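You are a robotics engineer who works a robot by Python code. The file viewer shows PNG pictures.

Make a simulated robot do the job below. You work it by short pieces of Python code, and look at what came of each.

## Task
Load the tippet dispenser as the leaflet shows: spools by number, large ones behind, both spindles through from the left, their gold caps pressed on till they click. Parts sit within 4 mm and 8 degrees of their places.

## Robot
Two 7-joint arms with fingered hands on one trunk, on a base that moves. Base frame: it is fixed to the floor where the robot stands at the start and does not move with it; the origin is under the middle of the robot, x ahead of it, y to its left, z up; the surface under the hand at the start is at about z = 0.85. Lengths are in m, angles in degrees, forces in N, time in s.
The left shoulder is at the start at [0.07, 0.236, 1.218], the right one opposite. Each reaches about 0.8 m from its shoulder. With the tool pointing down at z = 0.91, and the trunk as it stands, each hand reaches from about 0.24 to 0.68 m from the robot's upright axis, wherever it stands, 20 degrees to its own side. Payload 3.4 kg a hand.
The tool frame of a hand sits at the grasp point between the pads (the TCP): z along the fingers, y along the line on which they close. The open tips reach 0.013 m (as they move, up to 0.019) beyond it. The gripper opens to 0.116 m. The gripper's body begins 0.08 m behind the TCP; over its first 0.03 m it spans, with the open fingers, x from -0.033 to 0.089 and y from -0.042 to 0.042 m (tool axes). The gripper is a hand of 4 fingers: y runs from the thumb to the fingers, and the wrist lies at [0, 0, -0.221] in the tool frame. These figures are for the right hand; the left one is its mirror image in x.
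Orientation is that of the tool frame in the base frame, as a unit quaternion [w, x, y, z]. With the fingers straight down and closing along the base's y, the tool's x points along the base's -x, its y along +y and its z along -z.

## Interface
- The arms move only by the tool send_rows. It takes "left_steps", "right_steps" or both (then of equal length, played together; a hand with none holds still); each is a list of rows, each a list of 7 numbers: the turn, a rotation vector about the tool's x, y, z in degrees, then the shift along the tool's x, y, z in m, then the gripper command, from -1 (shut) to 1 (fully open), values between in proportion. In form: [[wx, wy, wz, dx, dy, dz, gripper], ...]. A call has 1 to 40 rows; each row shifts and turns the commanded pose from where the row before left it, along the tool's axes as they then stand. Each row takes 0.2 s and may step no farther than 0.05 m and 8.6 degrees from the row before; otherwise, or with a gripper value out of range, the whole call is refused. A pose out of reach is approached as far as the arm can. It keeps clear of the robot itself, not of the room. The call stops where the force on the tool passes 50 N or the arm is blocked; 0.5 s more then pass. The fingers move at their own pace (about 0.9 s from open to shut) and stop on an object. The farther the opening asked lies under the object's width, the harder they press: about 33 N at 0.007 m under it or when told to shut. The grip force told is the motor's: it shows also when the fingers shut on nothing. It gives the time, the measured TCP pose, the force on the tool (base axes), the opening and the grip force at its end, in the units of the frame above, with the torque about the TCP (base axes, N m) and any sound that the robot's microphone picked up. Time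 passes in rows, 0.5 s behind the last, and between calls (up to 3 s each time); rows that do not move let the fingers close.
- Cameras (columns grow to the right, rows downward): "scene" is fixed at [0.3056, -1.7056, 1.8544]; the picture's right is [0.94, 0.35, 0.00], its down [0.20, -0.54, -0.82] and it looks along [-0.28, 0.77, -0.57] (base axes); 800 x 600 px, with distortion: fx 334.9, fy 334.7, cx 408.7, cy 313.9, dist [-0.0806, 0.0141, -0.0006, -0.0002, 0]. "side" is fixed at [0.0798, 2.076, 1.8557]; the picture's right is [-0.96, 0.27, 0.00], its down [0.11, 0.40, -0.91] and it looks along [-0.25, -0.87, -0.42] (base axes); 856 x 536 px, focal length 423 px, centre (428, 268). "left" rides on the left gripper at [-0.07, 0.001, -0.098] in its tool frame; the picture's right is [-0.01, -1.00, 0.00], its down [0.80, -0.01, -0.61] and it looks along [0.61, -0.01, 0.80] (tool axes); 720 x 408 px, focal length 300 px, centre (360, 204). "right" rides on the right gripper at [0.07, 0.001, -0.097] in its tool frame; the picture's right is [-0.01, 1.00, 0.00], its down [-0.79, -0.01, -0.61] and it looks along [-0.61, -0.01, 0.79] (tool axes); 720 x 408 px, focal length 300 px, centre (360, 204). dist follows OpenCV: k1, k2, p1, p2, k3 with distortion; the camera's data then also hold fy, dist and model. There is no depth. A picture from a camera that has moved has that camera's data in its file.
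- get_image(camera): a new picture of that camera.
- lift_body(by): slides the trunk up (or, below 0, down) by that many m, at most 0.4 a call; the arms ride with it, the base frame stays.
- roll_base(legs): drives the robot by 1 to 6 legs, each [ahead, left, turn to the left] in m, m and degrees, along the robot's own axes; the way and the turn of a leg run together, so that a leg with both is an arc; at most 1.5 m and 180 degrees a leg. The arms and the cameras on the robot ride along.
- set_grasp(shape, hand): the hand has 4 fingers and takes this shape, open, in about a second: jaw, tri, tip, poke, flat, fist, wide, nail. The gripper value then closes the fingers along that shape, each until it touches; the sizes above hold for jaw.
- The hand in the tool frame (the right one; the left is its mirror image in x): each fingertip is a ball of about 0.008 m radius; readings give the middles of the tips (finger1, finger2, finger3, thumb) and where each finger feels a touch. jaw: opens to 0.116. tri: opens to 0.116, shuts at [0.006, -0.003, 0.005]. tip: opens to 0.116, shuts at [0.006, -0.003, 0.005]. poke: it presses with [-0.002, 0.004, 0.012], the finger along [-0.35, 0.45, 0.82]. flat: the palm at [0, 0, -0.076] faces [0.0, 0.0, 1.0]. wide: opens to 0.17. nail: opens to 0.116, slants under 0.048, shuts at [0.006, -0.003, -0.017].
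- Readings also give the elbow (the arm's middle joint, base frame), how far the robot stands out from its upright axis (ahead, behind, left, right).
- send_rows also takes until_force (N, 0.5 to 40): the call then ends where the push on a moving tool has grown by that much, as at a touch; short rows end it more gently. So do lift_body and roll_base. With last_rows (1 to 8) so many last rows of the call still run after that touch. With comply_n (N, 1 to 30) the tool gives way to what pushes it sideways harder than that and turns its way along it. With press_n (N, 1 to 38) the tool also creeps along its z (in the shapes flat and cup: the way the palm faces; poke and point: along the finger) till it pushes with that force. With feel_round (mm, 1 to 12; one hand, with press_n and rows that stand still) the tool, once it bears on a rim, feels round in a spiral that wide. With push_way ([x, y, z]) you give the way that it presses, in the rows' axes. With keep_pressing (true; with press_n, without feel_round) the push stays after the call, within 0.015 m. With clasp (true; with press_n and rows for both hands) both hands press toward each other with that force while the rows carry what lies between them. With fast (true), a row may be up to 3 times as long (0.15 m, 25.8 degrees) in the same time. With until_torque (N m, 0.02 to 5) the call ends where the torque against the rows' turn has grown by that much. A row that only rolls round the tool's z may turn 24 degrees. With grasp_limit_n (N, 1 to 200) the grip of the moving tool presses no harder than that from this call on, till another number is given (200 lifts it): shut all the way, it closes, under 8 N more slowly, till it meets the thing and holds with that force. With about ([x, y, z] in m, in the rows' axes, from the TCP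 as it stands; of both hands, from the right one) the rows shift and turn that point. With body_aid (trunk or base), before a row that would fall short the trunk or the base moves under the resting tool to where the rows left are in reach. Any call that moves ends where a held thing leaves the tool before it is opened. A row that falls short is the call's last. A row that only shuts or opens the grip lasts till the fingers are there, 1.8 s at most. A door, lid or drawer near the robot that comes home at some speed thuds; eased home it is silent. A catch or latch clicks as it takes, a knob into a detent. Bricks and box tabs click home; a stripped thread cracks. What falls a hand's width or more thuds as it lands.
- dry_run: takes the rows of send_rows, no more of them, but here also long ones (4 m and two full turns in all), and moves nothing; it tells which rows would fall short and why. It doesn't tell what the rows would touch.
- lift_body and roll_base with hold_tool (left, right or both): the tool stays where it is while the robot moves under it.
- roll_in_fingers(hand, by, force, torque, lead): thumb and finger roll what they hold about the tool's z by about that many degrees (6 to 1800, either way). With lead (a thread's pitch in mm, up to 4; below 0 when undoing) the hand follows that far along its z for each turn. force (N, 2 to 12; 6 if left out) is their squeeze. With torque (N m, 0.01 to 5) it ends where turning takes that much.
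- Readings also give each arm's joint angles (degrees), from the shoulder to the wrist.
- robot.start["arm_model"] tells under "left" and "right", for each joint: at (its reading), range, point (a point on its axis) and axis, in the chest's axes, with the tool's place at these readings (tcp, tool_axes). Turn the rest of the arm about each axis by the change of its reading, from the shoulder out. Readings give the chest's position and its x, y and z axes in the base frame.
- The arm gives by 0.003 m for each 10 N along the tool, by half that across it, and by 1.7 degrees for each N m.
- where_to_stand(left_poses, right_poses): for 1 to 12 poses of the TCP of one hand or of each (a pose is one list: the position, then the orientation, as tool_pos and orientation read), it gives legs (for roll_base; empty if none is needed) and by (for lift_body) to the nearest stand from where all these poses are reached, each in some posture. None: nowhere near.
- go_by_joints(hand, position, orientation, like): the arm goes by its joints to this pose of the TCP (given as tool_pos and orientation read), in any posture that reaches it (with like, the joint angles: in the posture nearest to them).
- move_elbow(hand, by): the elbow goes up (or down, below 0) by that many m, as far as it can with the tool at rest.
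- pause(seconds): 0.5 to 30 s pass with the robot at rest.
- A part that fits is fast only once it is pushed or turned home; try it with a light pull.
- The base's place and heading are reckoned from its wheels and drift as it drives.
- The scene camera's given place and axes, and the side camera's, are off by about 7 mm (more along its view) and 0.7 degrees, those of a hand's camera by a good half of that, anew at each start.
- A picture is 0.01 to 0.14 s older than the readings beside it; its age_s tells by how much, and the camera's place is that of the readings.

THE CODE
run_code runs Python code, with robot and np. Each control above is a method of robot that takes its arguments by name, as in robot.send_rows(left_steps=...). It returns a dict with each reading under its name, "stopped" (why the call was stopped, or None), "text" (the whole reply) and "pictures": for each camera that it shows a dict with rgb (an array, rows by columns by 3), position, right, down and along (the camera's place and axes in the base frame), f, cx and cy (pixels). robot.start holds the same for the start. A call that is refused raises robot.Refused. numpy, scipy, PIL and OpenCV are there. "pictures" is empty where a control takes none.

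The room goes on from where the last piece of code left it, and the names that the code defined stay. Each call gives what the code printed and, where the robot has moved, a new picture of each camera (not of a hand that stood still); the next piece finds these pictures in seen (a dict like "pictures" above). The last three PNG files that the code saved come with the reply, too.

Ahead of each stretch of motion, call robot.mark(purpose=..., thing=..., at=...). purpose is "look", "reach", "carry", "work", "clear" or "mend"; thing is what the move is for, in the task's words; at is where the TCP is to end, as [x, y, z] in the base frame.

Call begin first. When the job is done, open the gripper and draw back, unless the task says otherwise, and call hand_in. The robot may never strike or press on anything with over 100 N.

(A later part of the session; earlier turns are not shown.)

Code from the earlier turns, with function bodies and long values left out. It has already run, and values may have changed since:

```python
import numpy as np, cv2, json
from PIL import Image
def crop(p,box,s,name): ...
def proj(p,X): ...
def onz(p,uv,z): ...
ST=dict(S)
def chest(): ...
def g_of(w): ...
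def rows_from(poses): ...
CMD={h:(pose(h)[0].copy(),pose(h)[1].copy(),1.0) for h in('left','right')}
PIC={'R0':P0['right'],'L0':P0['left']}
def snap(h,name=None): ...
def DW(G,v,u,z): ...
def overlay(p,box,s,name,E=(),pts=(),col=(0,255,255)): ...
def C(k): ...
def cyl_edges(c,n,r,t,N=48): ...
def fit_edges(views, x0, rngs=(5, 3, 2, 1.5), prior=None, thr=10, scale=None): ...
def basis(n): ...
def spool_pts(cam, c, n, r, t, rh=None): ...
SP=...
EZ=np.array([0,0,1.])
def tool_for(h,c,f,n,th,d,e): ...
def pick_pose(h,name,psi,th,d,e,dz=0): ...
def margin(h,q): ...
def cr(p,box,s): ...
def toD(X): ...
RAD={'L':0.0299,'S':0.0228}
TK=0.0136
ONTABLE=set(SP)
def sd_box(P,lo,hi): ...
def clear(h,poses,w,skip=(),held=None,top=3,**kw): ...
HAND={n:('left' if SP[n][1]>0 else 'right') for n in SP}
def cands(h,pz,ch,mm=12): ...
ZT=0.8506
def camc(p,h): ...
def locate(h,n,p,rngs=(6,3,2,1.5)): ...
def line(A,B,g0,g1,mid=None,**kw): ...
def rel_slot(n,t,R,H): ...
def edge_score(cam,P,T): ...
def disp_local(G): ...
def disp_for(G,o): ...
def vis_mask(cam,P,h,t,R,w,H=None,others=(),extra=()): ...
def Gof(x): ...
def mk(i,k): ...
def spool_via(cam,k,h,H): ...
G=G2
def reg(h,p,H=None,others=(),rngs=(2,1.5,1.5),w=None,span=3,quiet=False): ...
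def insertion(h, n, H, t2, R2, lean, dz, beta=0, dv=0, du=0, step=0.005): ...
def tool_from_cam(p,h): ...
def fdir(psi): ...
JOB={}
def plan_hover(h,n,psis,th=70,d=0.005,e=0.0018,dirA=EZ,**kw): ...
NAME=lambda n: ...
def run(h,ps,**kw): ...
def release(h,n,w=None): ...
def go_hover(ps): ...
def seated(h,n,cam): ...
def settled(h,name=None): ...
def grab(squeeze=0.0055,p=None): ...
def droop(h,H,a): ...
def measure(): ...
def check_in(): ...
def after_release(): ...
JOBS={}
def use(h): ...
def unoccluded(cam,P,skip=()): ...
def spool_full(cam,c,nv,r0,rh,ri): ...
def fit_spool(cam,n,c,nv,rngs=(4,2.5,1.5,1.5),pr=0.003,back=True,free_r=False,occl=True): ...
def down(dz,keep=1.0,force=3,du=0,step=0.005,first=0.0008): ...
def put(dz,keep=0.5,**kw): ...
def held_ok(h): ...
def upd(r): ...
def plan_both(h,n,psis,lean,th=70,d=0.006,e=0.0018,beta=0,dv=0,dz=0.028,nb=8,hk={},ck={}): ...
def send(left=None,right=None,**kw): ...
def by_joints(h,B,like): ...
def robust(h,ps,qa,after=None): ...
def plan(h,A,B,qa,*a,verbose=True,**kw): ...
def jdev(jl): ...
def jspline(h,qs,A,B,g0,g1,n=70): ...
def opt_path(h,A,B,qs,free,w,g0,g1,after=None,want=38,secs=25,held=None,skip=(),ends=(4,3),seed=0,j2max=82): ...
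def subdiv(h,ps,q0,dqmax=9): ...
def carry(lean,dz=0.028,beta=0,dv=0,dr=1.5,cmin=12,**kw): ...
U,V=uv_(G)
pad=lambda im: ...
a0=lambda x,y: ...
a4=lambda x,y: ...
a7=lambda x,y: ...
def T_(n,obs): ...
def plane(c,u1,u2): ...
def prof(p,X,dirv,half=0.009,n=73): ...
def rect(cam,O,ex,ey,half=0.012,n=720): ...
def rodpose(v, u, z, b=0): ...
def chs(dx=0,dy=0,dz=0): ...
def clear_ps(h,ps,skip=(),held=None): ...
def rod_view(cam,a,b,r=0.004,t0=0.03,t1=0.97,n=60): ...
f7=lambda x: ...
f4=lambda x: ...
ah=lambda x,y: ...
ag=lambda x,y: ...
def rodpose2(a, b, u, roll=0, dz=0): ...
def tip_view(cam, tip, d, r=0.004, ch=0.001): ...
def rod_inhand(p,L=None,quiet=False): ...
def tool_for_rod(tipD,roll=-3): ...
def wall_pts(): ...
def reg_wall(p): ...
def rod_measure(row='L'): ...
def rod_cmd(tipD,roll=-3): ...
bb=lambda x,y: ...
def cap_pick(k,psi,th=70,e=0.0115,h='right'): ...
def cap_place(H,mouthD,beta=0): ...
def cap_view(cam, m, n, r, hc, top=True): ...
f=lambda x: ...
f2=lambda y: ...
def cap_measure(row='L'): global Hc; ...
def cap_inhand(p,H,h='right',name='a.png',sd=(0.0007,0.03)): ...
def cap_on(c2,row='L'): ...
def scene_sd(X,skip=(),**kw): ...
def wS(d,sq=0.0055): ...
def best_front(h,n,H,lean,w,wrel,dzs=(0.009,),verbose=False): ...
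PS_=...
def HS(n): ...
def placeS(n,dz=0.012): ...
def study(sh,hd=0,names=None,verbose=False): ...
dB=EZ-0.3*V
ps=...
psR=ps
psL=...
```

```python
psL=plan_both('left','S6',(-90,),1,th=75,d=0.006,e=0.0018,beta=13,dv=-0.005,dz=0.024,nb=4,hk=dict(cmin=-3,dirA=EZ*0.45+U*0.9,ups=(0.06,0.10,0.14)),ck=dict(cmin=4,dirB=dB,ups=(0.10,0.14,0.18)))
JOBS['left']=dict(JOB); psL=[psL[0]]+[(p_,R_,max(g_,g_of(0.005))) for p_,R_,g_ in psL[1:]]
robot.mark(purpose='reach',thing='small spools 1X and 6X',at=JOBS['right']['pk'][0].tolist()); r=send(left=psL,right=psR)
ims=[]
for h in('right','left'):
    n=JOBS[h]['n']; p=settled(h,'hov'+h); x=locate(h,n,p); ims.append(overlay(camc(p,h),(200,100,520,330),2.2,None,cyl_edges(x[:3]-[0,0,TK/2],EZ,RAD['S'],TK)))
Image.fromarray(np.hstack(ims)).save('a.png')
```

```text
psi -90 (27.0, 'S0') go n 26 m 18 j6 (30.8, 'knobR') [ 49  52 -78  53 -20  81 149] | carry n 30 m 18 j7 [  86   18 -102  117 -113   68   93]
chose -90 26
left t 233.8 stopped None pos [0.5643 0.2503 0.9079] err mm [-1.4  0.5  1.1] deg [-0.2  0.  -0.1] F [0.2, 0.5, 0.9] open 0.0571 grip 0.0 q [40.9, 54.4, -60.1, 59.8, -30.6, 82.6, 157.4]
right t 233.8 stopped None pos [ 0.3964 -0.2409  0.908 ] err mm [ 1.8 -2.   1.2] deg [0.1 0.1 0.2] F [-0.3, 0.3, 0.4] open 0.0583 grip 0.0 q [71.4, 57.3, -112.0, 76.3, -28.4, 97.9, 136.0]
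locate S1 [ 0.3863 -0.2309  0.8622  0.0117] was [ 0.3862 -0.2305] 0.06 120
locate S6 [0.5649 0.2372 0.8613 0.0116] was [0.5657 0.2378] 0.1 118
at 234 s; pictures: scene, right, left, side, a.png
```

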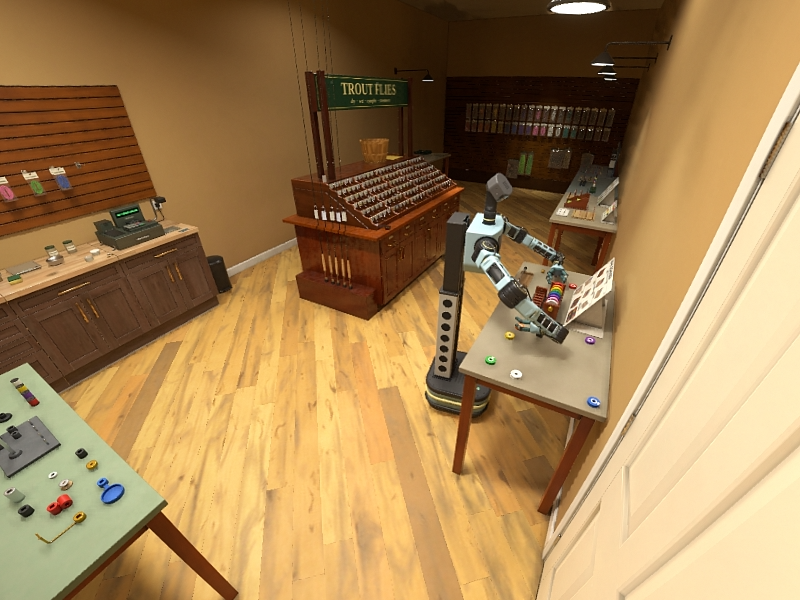

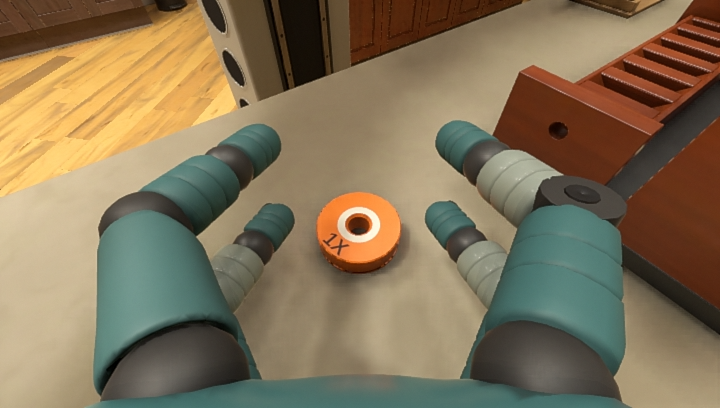

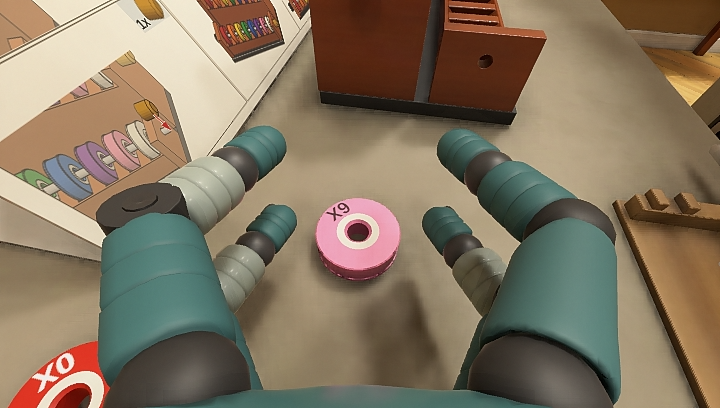

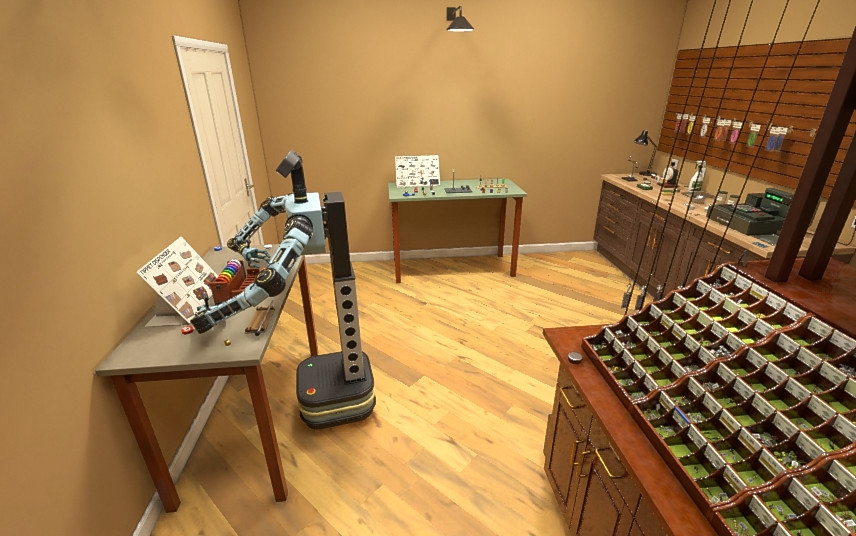

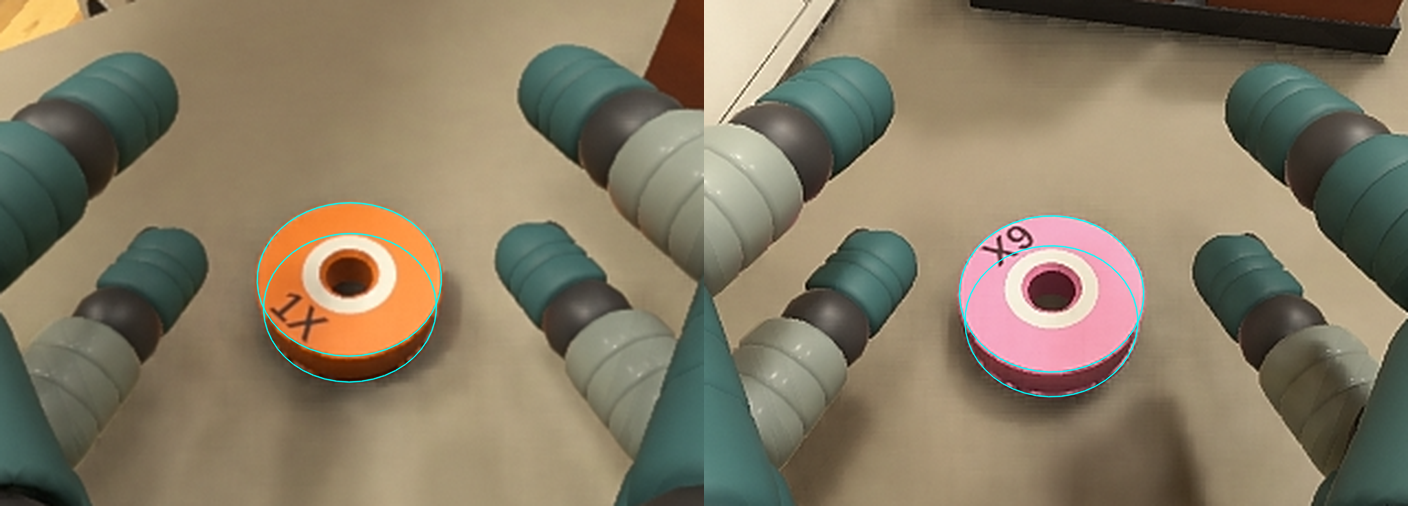

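```python
for h,n,key in(('right','S1','hovright'),('left','S6','hovleft'),('left','S6','knob'),('left','S0','knob'),('right','S5','caphov'),('right','S5','capnear'),('left','S6','L7'),('left','S6','rodgrip')):
    cam=camc(PIC[key],h); c0=np.r_[SP[n],RAD['S'],TK]
    def v(x):
        P,Tn,ok=spool_pts(cam,np.r_[x[:2],ZT+x[3]/2],EZ,x[2],x[3]); return cam,P,Tn,ok
    x,e,N,_=fit_edges([v],c0,rngs=(6,4,3,2,1.5)); print(n,key,x,round(e,2),N)
for h in('right','left'):
    p=PIC['hov'+h]; c2,t2,R2,Pv=reg(h,p); print(np.round((toD(t2)-toD(CMD[h][0]))*1e3,1))
```

```text
S1 hovright [ 0.3873 -0.2319  0.0227  0.0132] 0.19 95
S6 hovleft [0.5649 0.2385 0.0227 0.0123] 0.23 92
S6 knob [0.5663 0.2366 0.0228 0.0129] 0.16 100
S0 knob [0.6738 0.3166 0.0228 0.0132] 0.16 93
S5 caphov [ 0.7231 -0.2388  0.0231  0.0128] 0.19 103
S5 capnear [ 0.7241 -0.2385  0.0229  0.0129] 0.18 92
S6 L7 [0.5662 0.2374 0.0231 0.0117] 0.19 97
S6 rodgrip [0.569  0.2347 0.0235 0.0118] 0.28 98
reg shift(v,u,z) mm [-0.4  0.3  1.6] turn [-0.1   0.16  0.09] fit 0.20/167
[ 1.  -0.9  1.3]
reg shift(v,u,z) mm [1.1 1.1 1.9] turn [-0.    0.04 -0.04] fit 0.16/61
[-0.1  0.3  1.7]
at 234 s; pictures: none, as the robot has not moved
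```

```python
use('right'); r=grab(0.0055); print(held_ok('right'))
```

```text
locate S1 [ 0.3866 -0.2312  0.8627  0.0117] was [ 0.3862 -0.2305] 0.06 120
hover true-aim mm [ 1.2 -1.4 -0.3]
right t 236.2 stopped None pos [ 0.3914 -0.236   0.8776] err mm [ 1.2 -1.4 -0.5] deg [0.1 0.1 0.2] F [0.5, -0.1, -0.3] open 0.0382 grip 0.1 q [67.5, 54.1, -112.3, 72.2, -28.6, 96.4, 132.6]
   > right_touch: [-, [-0.0179, 0.0223, 0.0071], [-0.0182, -0.0219, 0.0065], -]
[[0.0191, 0.0253, 0.0039], [-0.0196, 0.03, 0.0053], [-0.0193, -0.0286, 0.0047], [0.0194, -0.0266, 0.0039]]
in hand: th 75.6 side 0.2 d 7.1 e 1.3 y 0.7 fit 0.12/224
True
at 236 s; pictures: scene, right, side, a.png
```

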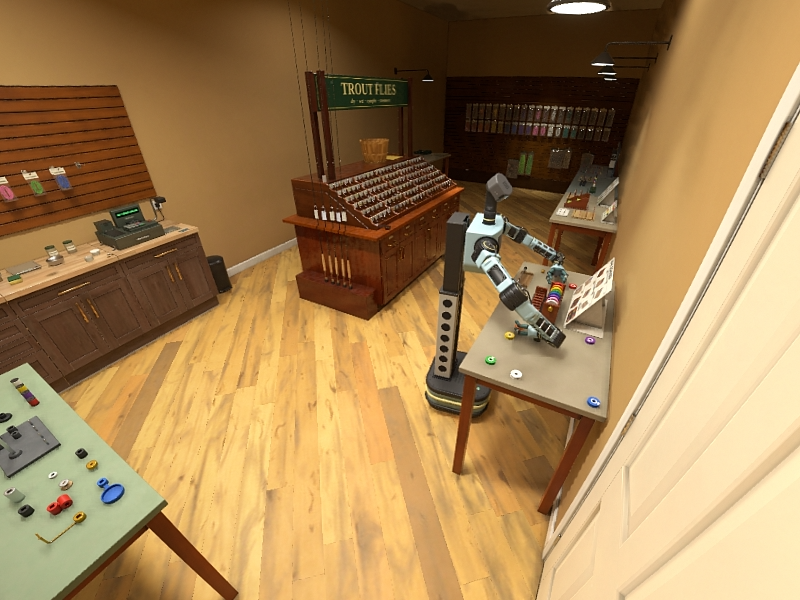

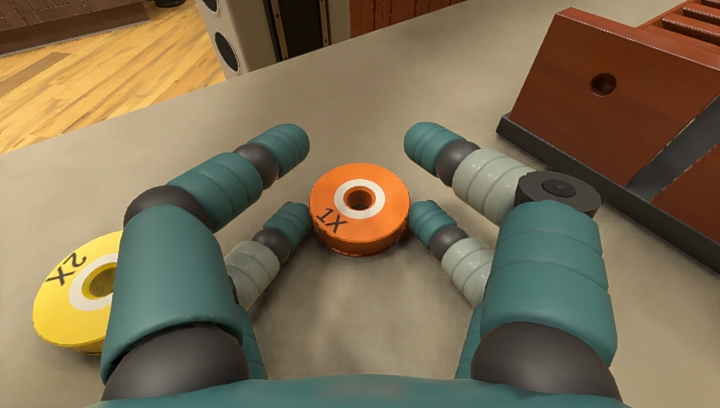

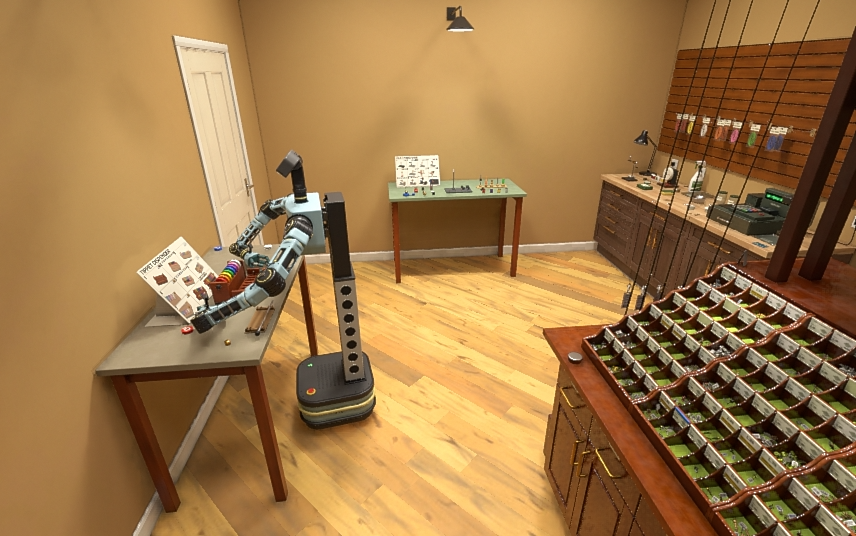

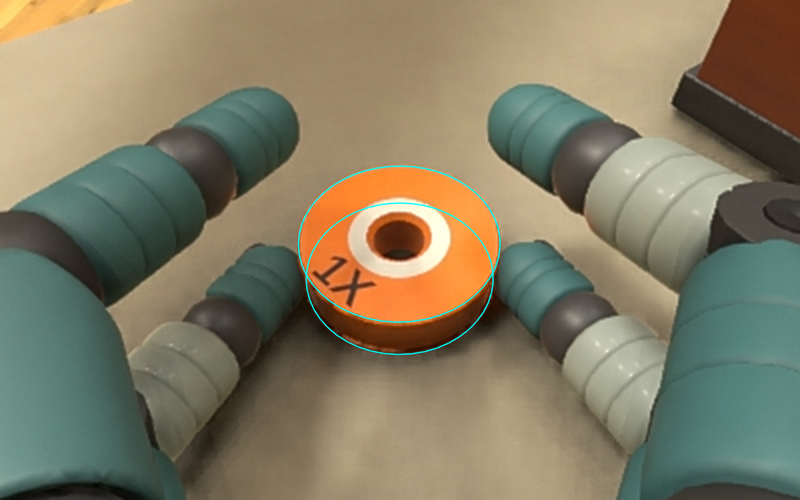

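```python
def check_in():
    h,n=JOB['h'],JOB['n']; p=settled(h,'in'); H=JOB['H']; c2,t2,R2,Pv=reg(h,p,H); o=rel_slot(n,t2,R2,H)
    cam=camc(p,h); t,R=tool_from_cam(p,h); c=t+R@H[0]; nv=R@H[1]; r0=RAD[n[0]]; zd=G['zdR' if n[0]=='L' else 'zdF']+0.003-(t2-t)[2]
    w=c-cam['position']; w/=np.linalg.norm(w); a,b=basis(w)
    def v(x):
        P,Tn,ok=spool_pts(cam,c+a*x[0]+b*x[1],nv,r0,TK,r0*0.511); ok[72:144]=False; ok&=P[:,2]>zd
        if n[1]=='7': ok[144:]=False
        return cam,P,Tn,ok
    x,e,N,_=fit_edges([v],[0,0],rngs=(4,2,1.5),prior=lambda y:y/0.01); sl=(toD(c+a*x[0]+b*x[1])-toD(c))*1e3; print('slip in fingers (v,u,z) mm',np.round(sl,1),round(e,2),N)
    overlay(c2,(200,40,520,330),3,'a.png',cyl_edges(t2+R2@H[0],R2@H[1],H[2],TK),Pv); return o,sl
JOB['wrel']=JOB['w']+0.013
o=carry(-1,dz=0.023,beta=13,dv=-0.005,dr=2,cmin=4,dirB=dB,ups=(0.08,0.12,0.16))
print(best_front('right','S1',JOB['H'],-1,JOB['w'],JOB['wrel']))
```

```text
n 23 m 19 j6 rob (np.float64(0.0), 18, 7, 10) (-0.4, 'table') (10.2, 'endR') up 0.12 [  97   15 -110  116 -110   64  116]
   n 24 m 19 j6 rob (np.float64(0.0), 18, 8, 10) (-0.4, 'table') (22.8, 'endR') up 0.16 [  98   14 -111  116 -110   64  116]
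right t 241.3 stopped None pos [0.4606 0.0475 0.9317] err mm [-1.6 -0.8  0.3] deg [-0.3  0.2 -0. ] F [0.4, 0.1, 0.7] open 0.0378 grip 0.0 q [98.5, 14.1, -111.3, 116.4, -109.4, 63.2, 116.4]
Traceback (most recent call last):
  File "code127", line 12, in <module>
    o=carry(-1,dz=0.023,beta=13,dv=-0.005,dr=2,cmin=4,dirB=dB,ups=(0.08,0.12,0.16))
  File "code76", line 13, in carry
    robot.mark(purpose='carry',thing=NAME(n),at=B2[0].tolist()); r=run(h,ps); assert held_ok(h),'lost'; return measure()
                                                                                     ~~~~~~~^^^
AssertionError: lost
at 241 s; pictures: scene, right, side
```

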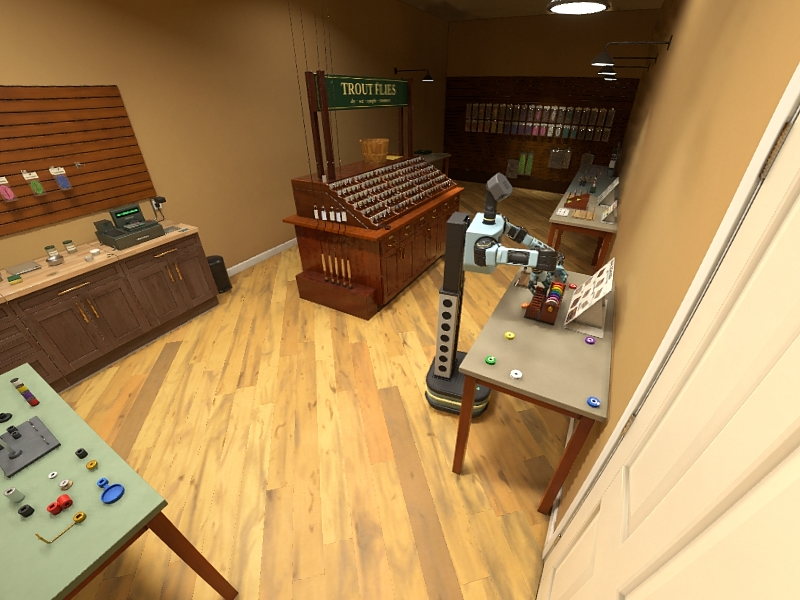

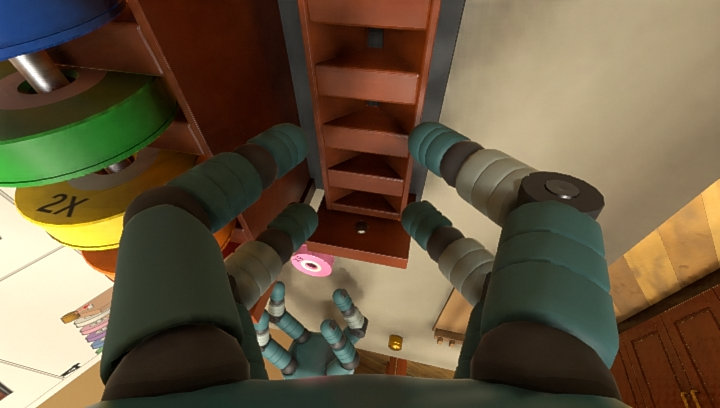

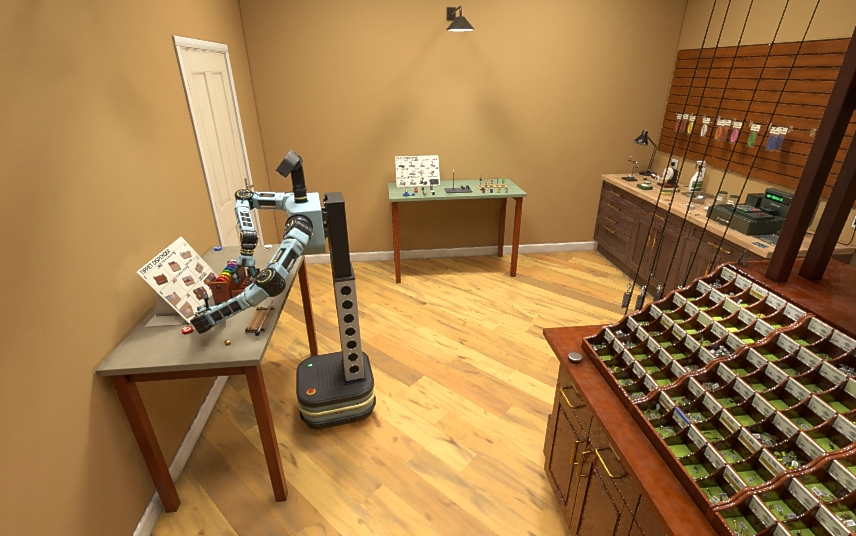

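```python
ONTABLE.add('S1'); sc=snap('scene'); sd=snap('side'); pl=snap('left'); pr=snap('right')
Image.fromarray(np.hstack([cr(sc,(490,265,580,355),8),cr(sd,(215,245,305,335),8)])).save('a.png')
crop(pl,(400,0,720,200),4,'b.png')
```

```text
at 241 s; pictures: a.png, b.png
```

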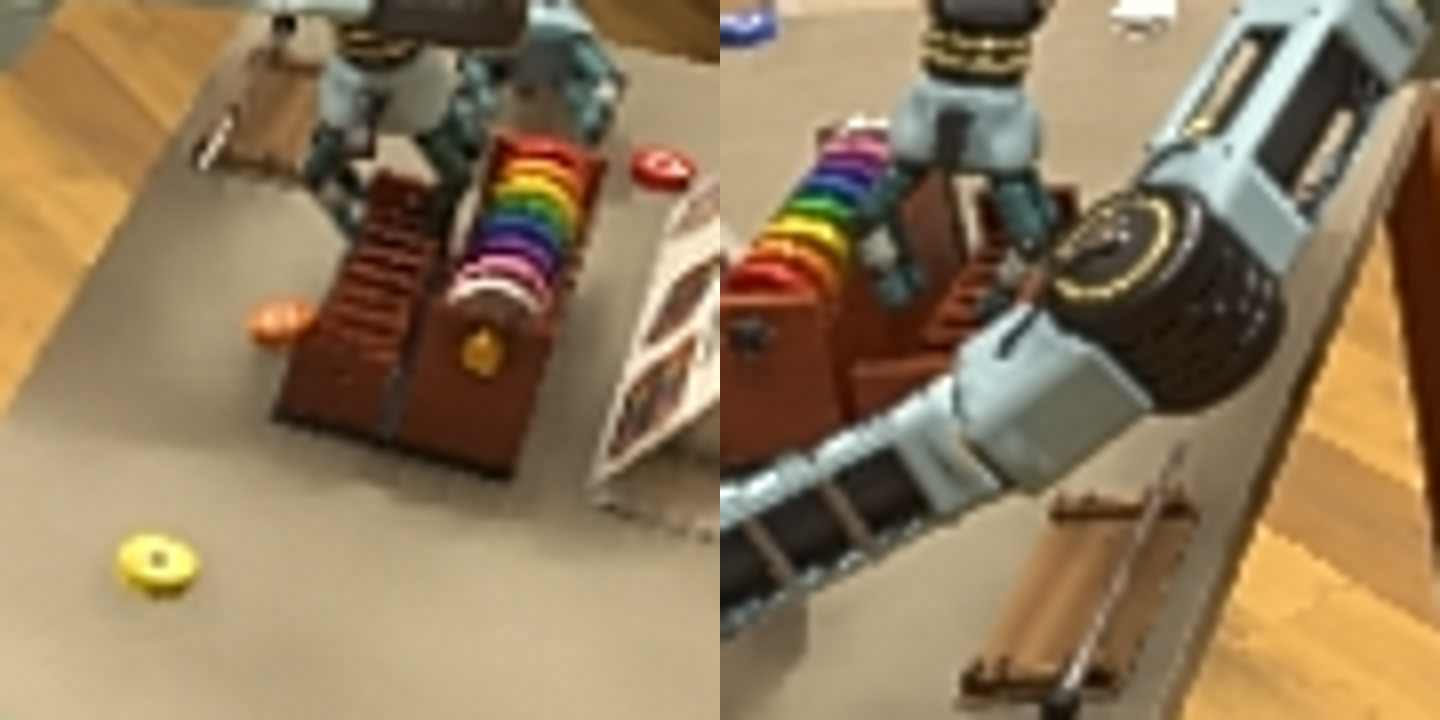

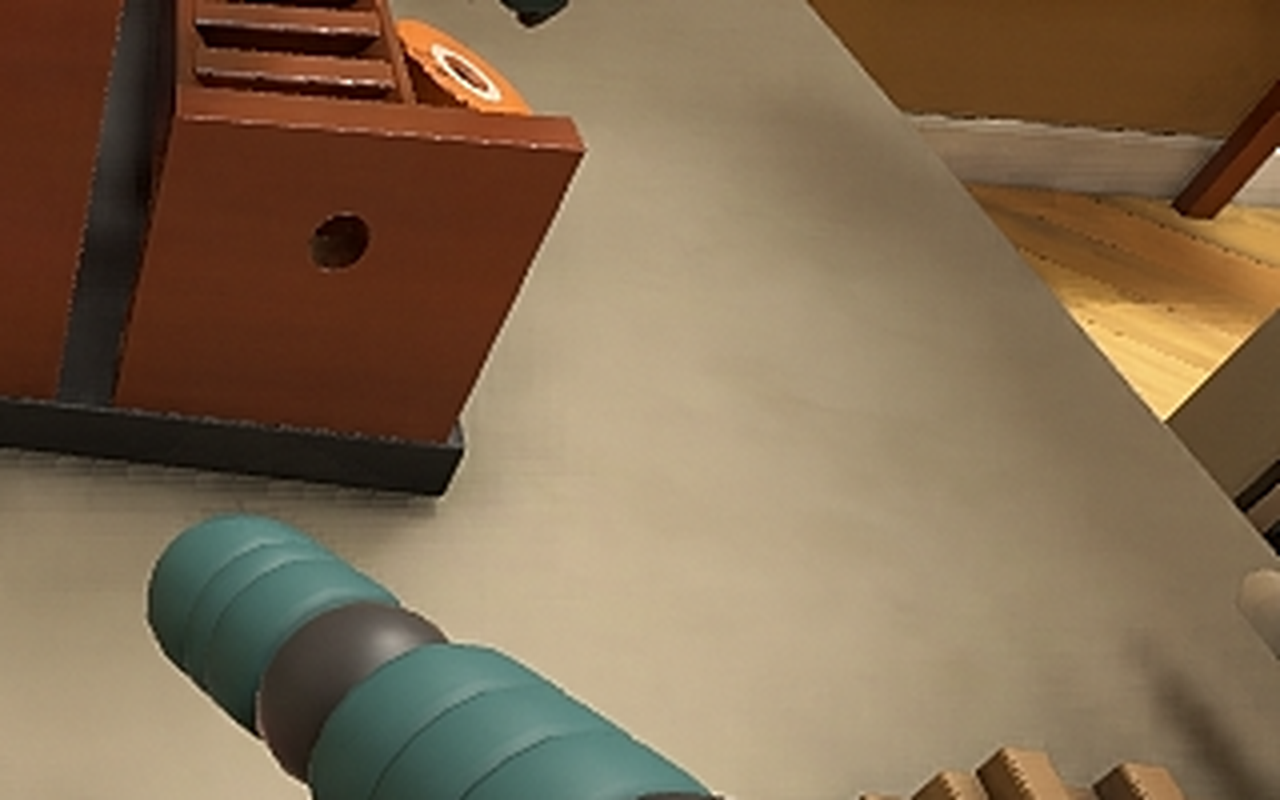

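```python
cl,t2,R2,Pv=reg('left',pl)
# scene camera tied locally to the dispenser
X0=DW(G,G['vF']-G['hwF'],-G['Lo'],0.860); off=np.array([490+276/8,265+412/8])-proj(sc,X0); X1=DW(G,0,-G['Lo']-0.02,G['zhR']); off1=np.array([490+480/8,265+353/8])-proj(sc,X1); print(off,off1)
Xs=T_('bore top',[(cl,np.array([400+467/4,72/4])),(sc,np.array([490+285/8,265+317/8])-(off+off1)/2)])
print('left ray on z=.870',toD(onz(cl,[400+467/4,72/4],0.870)))
nv=EZ*np.cos(np.radians(15))-V*np.sin(np.radians(15)); cS=Xs-nv*TK/2
overlay(cl,(460,0,580,60),10,'a.png',cyl_edges(cS,nv,RAD['S'],TK)+cyl_edges(Xs,nv,0.0116,0))
q=np.array(ST['right_joint angles'])
for ps_,th in((170,10),(170,0),(-10,0),(-10,-10),(-170,10),(-160,10)):
    P_=tool_for('right',cS,fdir(ps_),EZ,th,0,0); Q=cands('right',P_,chest(),3)
    if len(Q): i=np.linalg.norm(Q-q,axis=1).argsort()[:1]; j=margin('right',Q).min(1).argmax(); print(ps_,th,np.round(Q[i]),np.round(Q[j]))
    else: print(ps_,th,'none')
```

```text
reg shift(v,u,z) mm [0.9 0.6 0.2] turn [ 0.05  0.02 -0.  ] fit 0.16/64
[-4.8386  4.6481] [-4.7376  3.8478]
bore top [-0.1351 -0.0308  0.8708] [array([-2.1,  0.6]), array([-0.3, -0.3])]
left ray on z=.870 [-0.1382 -0.0351  0.87  ]
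170 10 [[  88.   23. -113.  115.   88.  -67.   11.]] [  91.   22. -116.  115.   90.  -64.   11.]
170 0 [[ 103.   12. -126.  121.   84.  -55.   27.]] [ 100.   14. -124.  121.   82.  -58.   26.]
-10 0 [[  98.   18. -122.  116.  -96.   60.   17.]] [  91.   22. -116.  116. -100.   67.   16.]
-10 -10 [[  87.   23. -112.  108.  -90.   68.    3.]] [  84.   25. -109.  108.  -92.   71.    3.]
-170 10 [[ 109.    9. -131.  114.  -73.   49.  168.]] [  91.   20. -115.  114.   91.  -68.   -8.]
-160 10 [[  90.   20. -115.  114.  -90.   70.  163.]] [  90.   20. -115.  114.   90.  -70.  -17.]
at 241 s; pictures: a.png
```

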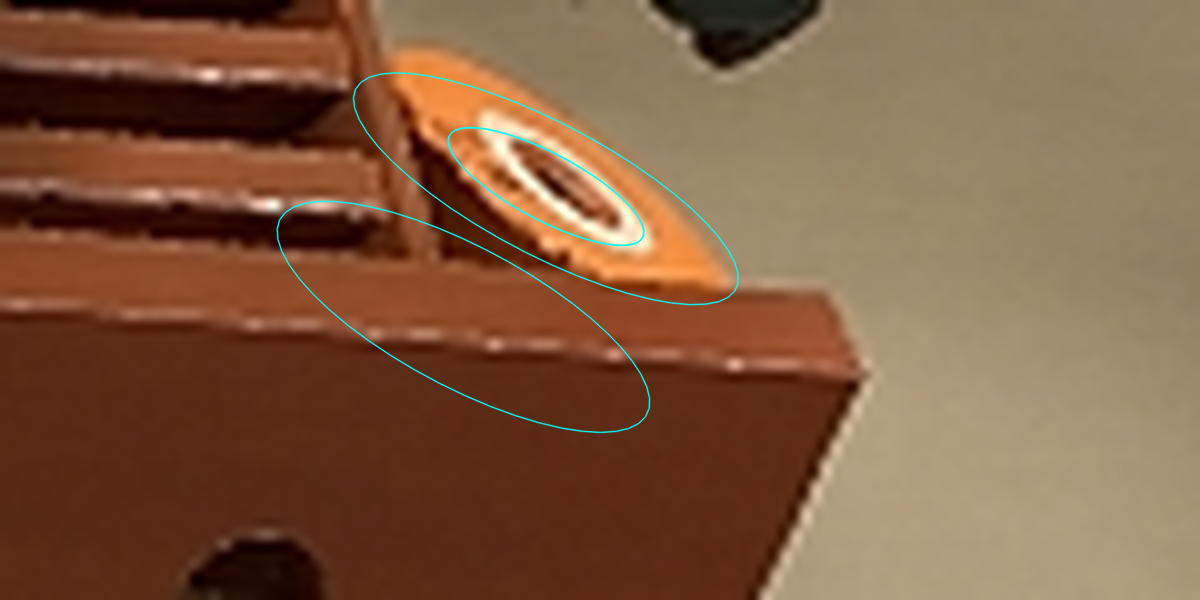

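```python
cS=DW(G,-0.134,-0.031,0.866); SP['S1']=tuple(cS[:2])
_scene_sd3=scene_sd
def scene_sd(X,skip=(),**kw):
    o=_scene_sd3(X,skip,**kw); o['plate']=sd_box(toD(X),[-0.1165,-0.134,ZT],[0.041,0.134,0.8605]); return o
def top_pose(c,psx):
    x=fdir(psx); z=-EZ; R=np.stack([x,np.cross(z,x),z],1); return c-R@np.array([0.019,0,0.005]),R
pk=top_pose(cS,G['yaw']); hov=(pk[0]+[0,0,0.04],pk[1]); print(clear('right',[pk],0.06,('S1',)),clear('right',[hov],0.06,('S1',)))
A=CMD['right']; rr=plan('right',A,hov,ST['right_joint angles'],A[2],g_of(0.06),0.06,after=pk,nb=3,cmin=5,ups=((0.05,0.05),(0.08,0.08)),dirA=EZ-0.6*V,ts=((0.15,0.95),)); ps=rr[0]['ps']
t=robot.dry_run(right_steps=rows_from(ps))['text']; assert 'every row is in reach' in t
robot.mark(purpose='mend',thing=NAME('S1'),at=pk[0].tolist()); r=run('right',ps)
p=settled('right','hov'); c2,t2,R2,Pv=reg('right',p); nv=EZ*np.cos(np.radians(25))-V*np.sin(np.radians(25))
overlay(c2,(240,60,480,260),4,'a.png',cyl_edges(cS,nv,RAD['S'],TK))
```

```text
[(7.4, 'table'), (10.3, 'plate'), (18.0, 'front')] [(23.3, 'front'), (40.6, 'endF'), (40.7, 'plate')]
   n 14 m 18 j4 rob (np.float64(0.0), 18, 9, 9) (4.5, 'rear') (38.4, 'rear') up (0.05, 0.05) [  99   20 -115  125  -96   68   24]
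   n 14 m 17 j4 rob (np.float64(0.0), 17, 9, 9) (4.5, 'rear') (39.5, 'rear') up (0.05, 0.05) [  99   20 -115  125  -96   67   24]
right t 244.5 stopped None pos [ 0.3843 -0.0243  0.9105] err mm [ 0.7  0.2 -0.5] deg [-0.1  0.1  0.3] F [0.2, 0.4, -0.3] open 0.0588 grip 0.1 q [101.4, 18.9, -116.5, 125.1, -94.2, 65.2, 23.9]
reg shift(v,u,z) mm [ 1.5  0.9 -0.2] turn [-0.03  0.03 -0.03] fit 0.23/83
at 245 s; pictures: scene, right, side, a.png
```

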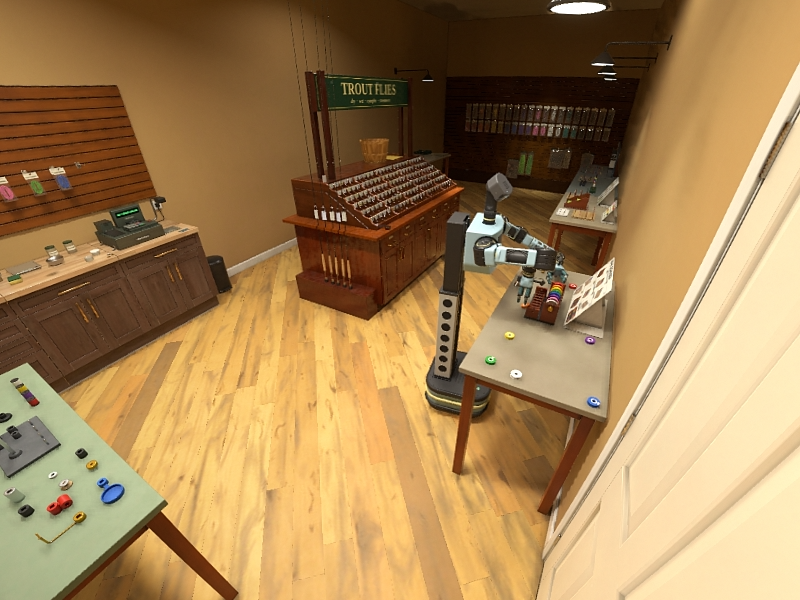

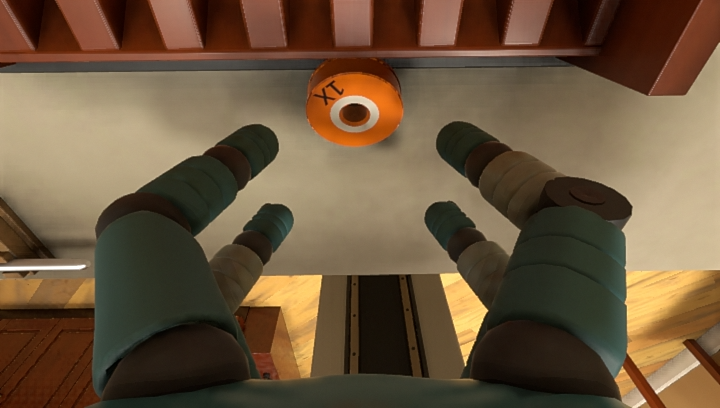

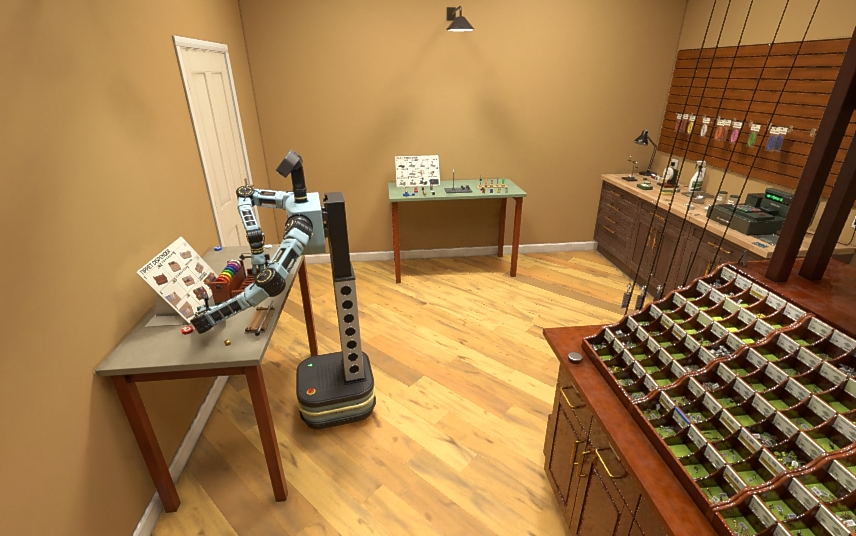

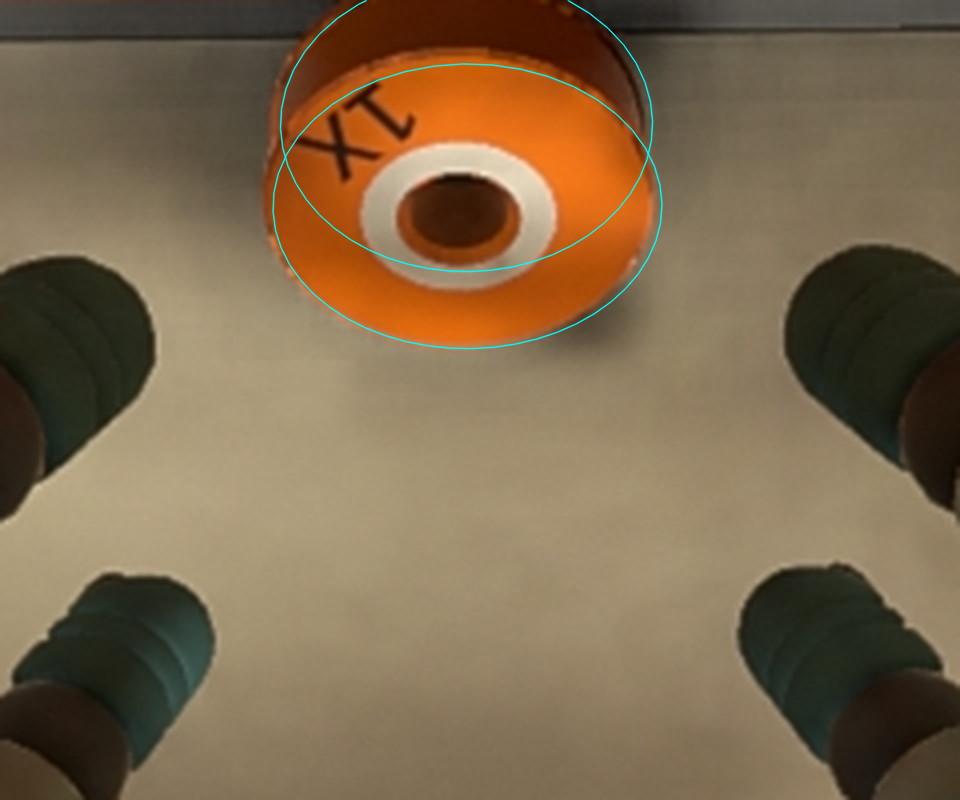

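```python
c_,n_,rh,e,N=fit_spool(c2,'S1',cS+U*0.001+V*0.001,nv,rngs=(5,4,2.5,1.5,1.5),occl=False); print(toD(c_),np.degrees([n_@V,n_@U]),e,N)
err=t2-CMD['right'][0]; print(np.round(err*1e3,1))
pk=top_pose(c_,G['yaw']); pk=(pk[0]-0.7*err,pk[1]); g=CMD['right'][2]
ps=line(CMD['right'],pk,g,g,mid=pk[0]+[0,0,0.02])+[(pk[0],pk[1],g)]
robot.mark(purpose='mend',thing=NAME('S1'),at=pk[0].tolist()); r=run('right',ps)
p=settled('right','near'); cam=camc(p,'right'); t,R=tool_from_cam(p,'right'); c3,n3,rh,e,N=fit_spool(cam,'S1',c_,n_,occl=False); o=R.T@(c3-t)-[0.019,0,0.005]; print('off pinch',np.round(o*1e3,1),e,N)
if np.abs(o).max()<0.0025:
    r=send(right=[CMD['right'],(pk[0],pk[1],g_of(0.0355))]); print(ST['right_fingertips'])
p=settled('right','grip'); overlay(camc(p,'right'),(240,40,480,260),4,'a.png',cyl_edges(c3,n3,RAD['S'],TK))
```

```text
[-0.1338 -0.0299  0.865 ] [-23.1518   0.3087] 0.1285657368496917 226
[ 0.7 -0.  -0.4]
right t 245.7 stopped None pos [ 0.3831 -0.0261  0.8697] err mm [-0.3 -2.6 -0.6] deg [-0.1  0.2  0.1] F [-0.2, 0.5, 0.0] open 0.0588 grip 0.1 q [96.5, 16.5, -120.7, 121.6, -100.4, 62.3, 25.4]
off pinch [-0.6 -0.1 -0.2] 0.12004714616905687 218
right t 247.1 stopped None pos [ 0.3831 -0.0262  0.8697] err mm [-0.3 -2.7 -0.6] deg [-0.1  0.1  0.1] F [-0.3, 0.3, -1.1] open 0.036 grip 4.1 q [96.5, 16.5, -120.7, 121.6, -100.4, 62.2, 25.5]
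   > right_touch: [[0.0189, 0.0226, 0.0033], -, -, [0.0181, -0.0226, 0.0037]]
[[0.0192, 0.0289, 0.0041], [-0.0187, 0.0131, 0.0011], [-0.0193, -0.0135, 0.0012], [0.0191, -0.0275, 0.0037]]
at 247 s; pictures: scene, right, side, a.png
```

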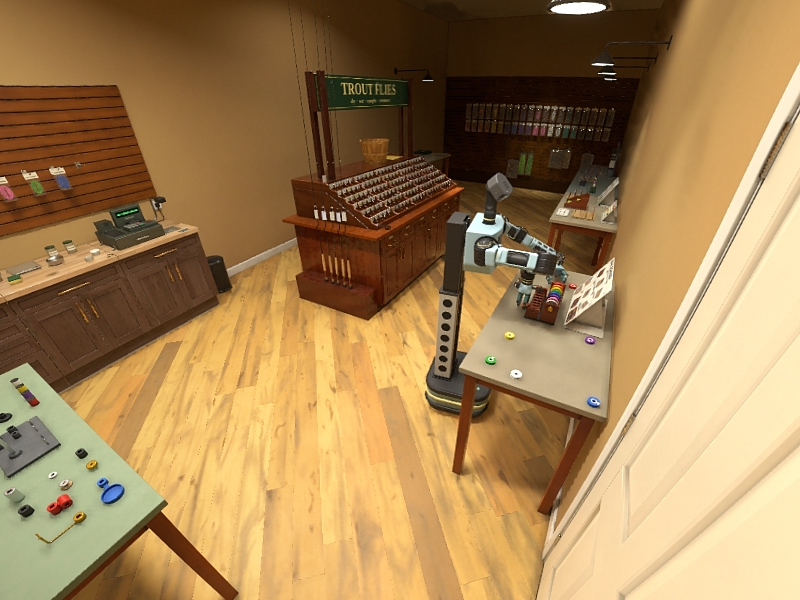

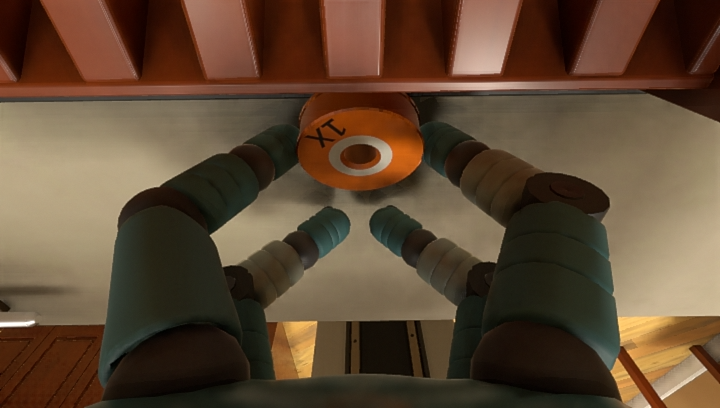

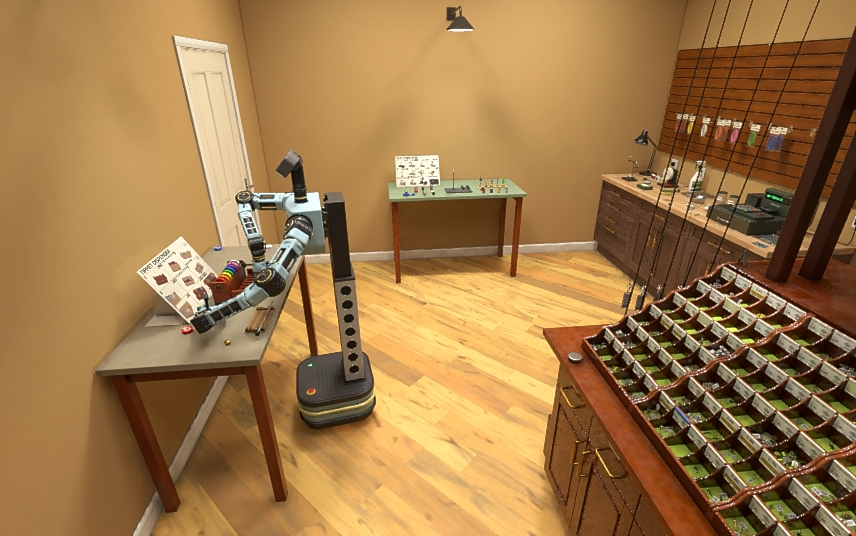

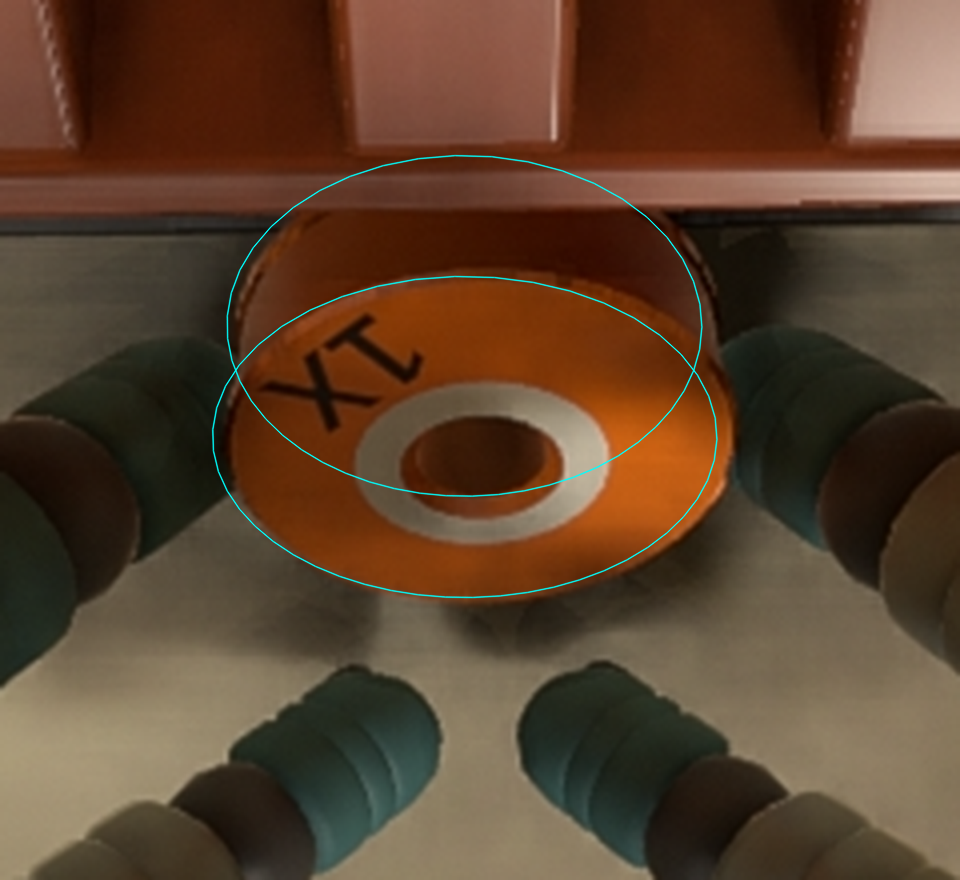

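```python
cam=camc(p,'right'); t,R=tool_from_cam(p,'right'); c3,n3,rh,e,N=fit_spool(cam,'S1',c3-U*0.0015,n3,occl=False); Ht=(R.T@(c3-t),R.T@n3,RAD['S']); print(np.round(Ht[0]*1e3,1),Ht[1],e,N)
def flat_pose(H,c,psx):
    cl_,nl,_=H; xl=np.array([1.,0,0])-nl*nl[0]; xl/=np.linalg.norm(xl); f=fdir(psx)
    R=np.stack([f,EZ,np.cross(f,EZ)],1)@np.stack([xl,nl,np.cross(xl,nl)],1).T; return c-R@cl_,R
A=CMD['right']; q=ST['right_joint angles']; ONTABLE.discard('S1')
for xy,psx in(((0.44,-0.26),-100),((0.44,-0.26),-125),((0.45,-0.25),-140)):
    B=flat_pose(Ht,np.r_[xy,ZT+TK/2+0.002],psx)
    rr=plan('right',A,B,q,A[2],A[2],0.04,skip=('S1',),held=Ht,nb=2,cmin=-2,ups=((0.07,0.07),(0.10,0.10)),dirA=EZ-0.6*V,ts=((0.2,0.92),))
    if rr:
        SP['S1']=xy; ONTABLE.add('S1'); pk=pick_pose('right','S1',115,74,0.003,0.0018); hov=(pk[0]+[0,0,0.028]-0.006*fdir(115),pk[1])
        r2=plan('right',B,hov,rr[0]['q'],0,0,0.058,after=pk,nb=2,cmin=-2,ups=(0.06,0.10)); ONTABLE.discard('S1')
```

```text
[17.8  1.3  4.9] [-0.3953  0.0143 -0.9184] 0.07622485618448083 218
   n 17 m 8 j4 rob (np.float64(0.0), 8, 9, 30) (-0.2, 'table') (10.9, 'endF') up (0.1, 0.1) [  87   83 -116  123  -88   49   43]
   n 17 m 7 j4 rob (np.float64(0.0), 7, 7, 30) (-0.2, 'table') (12.0, 'endF') up (0.1, 0.1) [  87   83 -117  123  -88   49   43]
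   n 22 m 20 j4 rob (np.float64(0.0), 20, 5, 18) (-0.3, 'table') (15.4, 'S1') up 0.06 [  69   62 -111   69  -18   93  137]
   n 22 m 20 j4 rob (np.float64(0.0), 20, 6, 18) (-0.3, 'table') (16.5, 'S1') up 0.06 [  69   62 -110   69  -19   93  137]
   n 21 m 8 j4 rob (np.float64(0.0), 8, 11, 31) (-0.2, 'table') (6.2, 'endF') up (0.1, 0.1) [  80   87 -112  130 -106   43   78]
   n 20 m 5 j4 rob (np.float64(0.0), 5, 8, 33) (-0.2, 'table') (10.7, 'endF') up (0.1, 0.1) [  84   87 -116  130 -106   43   78]
   n 20 m 13 j4 rob (np.float64(0.0), 13, 6, 9) (-0.3, 'table') (21.0, 'S1') up 0.06 [  66   63 -105   69  -21   93  138]
   n 20 m 13 j4 rob (np.float64(0.0), 13, 6, 9) (-0.3, 'table') (22.2, 'S1') up 0.06 [  66   63 -105   69  -21   93  139]
   n 21 m 4 j4 rob (np.float64(0.0), 4, 9, 33) (-0.2, 'table') (10.0, 'endF') up (0.1, 0.1) [  82   84 -115  132 -119   44  106]
   n 21 m 2 j4 rob (np.float64(1.2), 2, 6, 33) (-0.2, 'table') (9.7, 'endF') up (0.1, 0.1) [  83   84 -116  132 -119   44  106]
   n 19 m 11 j4 rob (np.float64(0.0), 11, 7, 6) (-0.3, 'table') (27.1, 'S1') up 0.06 [  65   61 -104   68  -21   93  140]
   n 19 m 11 j4 rob (np.float64(0.0), 11, 7, 7) (-0.3, 'table') (28.3, 'S1') up 0.06 [  65   61 -103   68  -21   93  140]
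at 247 s; pictures: none, as the robot has not moved
```

```python
best=None
for xy,psx in(((0.48,-0.27),-90),((0.50,-0.27),-100),((0.50,-0.27),-75)):
  for ts in((0.2,0.92),(0.1,0.8)):
    B=flat_pose(Ht,np.r_[xy,ZT+TK/2+0.002],psx)
    rr=plan('right',A,B,q,A[2],A[2],0.04,skip=('S1',),held=Ht,nb=2,cmin=2,ups=((0.09,0.07),(0.12,0.10)),dirA=EZ-0.2*V,ts=(ts,),verbose=False)
    if rr:
        r=rr[0]; print(xy,psx,ts,r['n'],r['rob'],r['cl'],r['clm'],r['up'],np.round(r['q']))
        if best is None or r['cost']<best[0]: best=(r['cost'],xy,psx,r)
print(best[:3],robot.dry_run(right_steps=rows_from(best[3]['ps']))['text'][:100])
```

```text
Traceback (most recent call last):
  File "code133", line 9, in <module>
    print(best[:3],robot.dry_run(right_steps=rows_from(best[3]['ps']))['text'][:100])
          ~~~~^^^^
TypeError: 'NoneType' object is not subscriptable
at 247 s; pictures: none, as the robot has not moved
```

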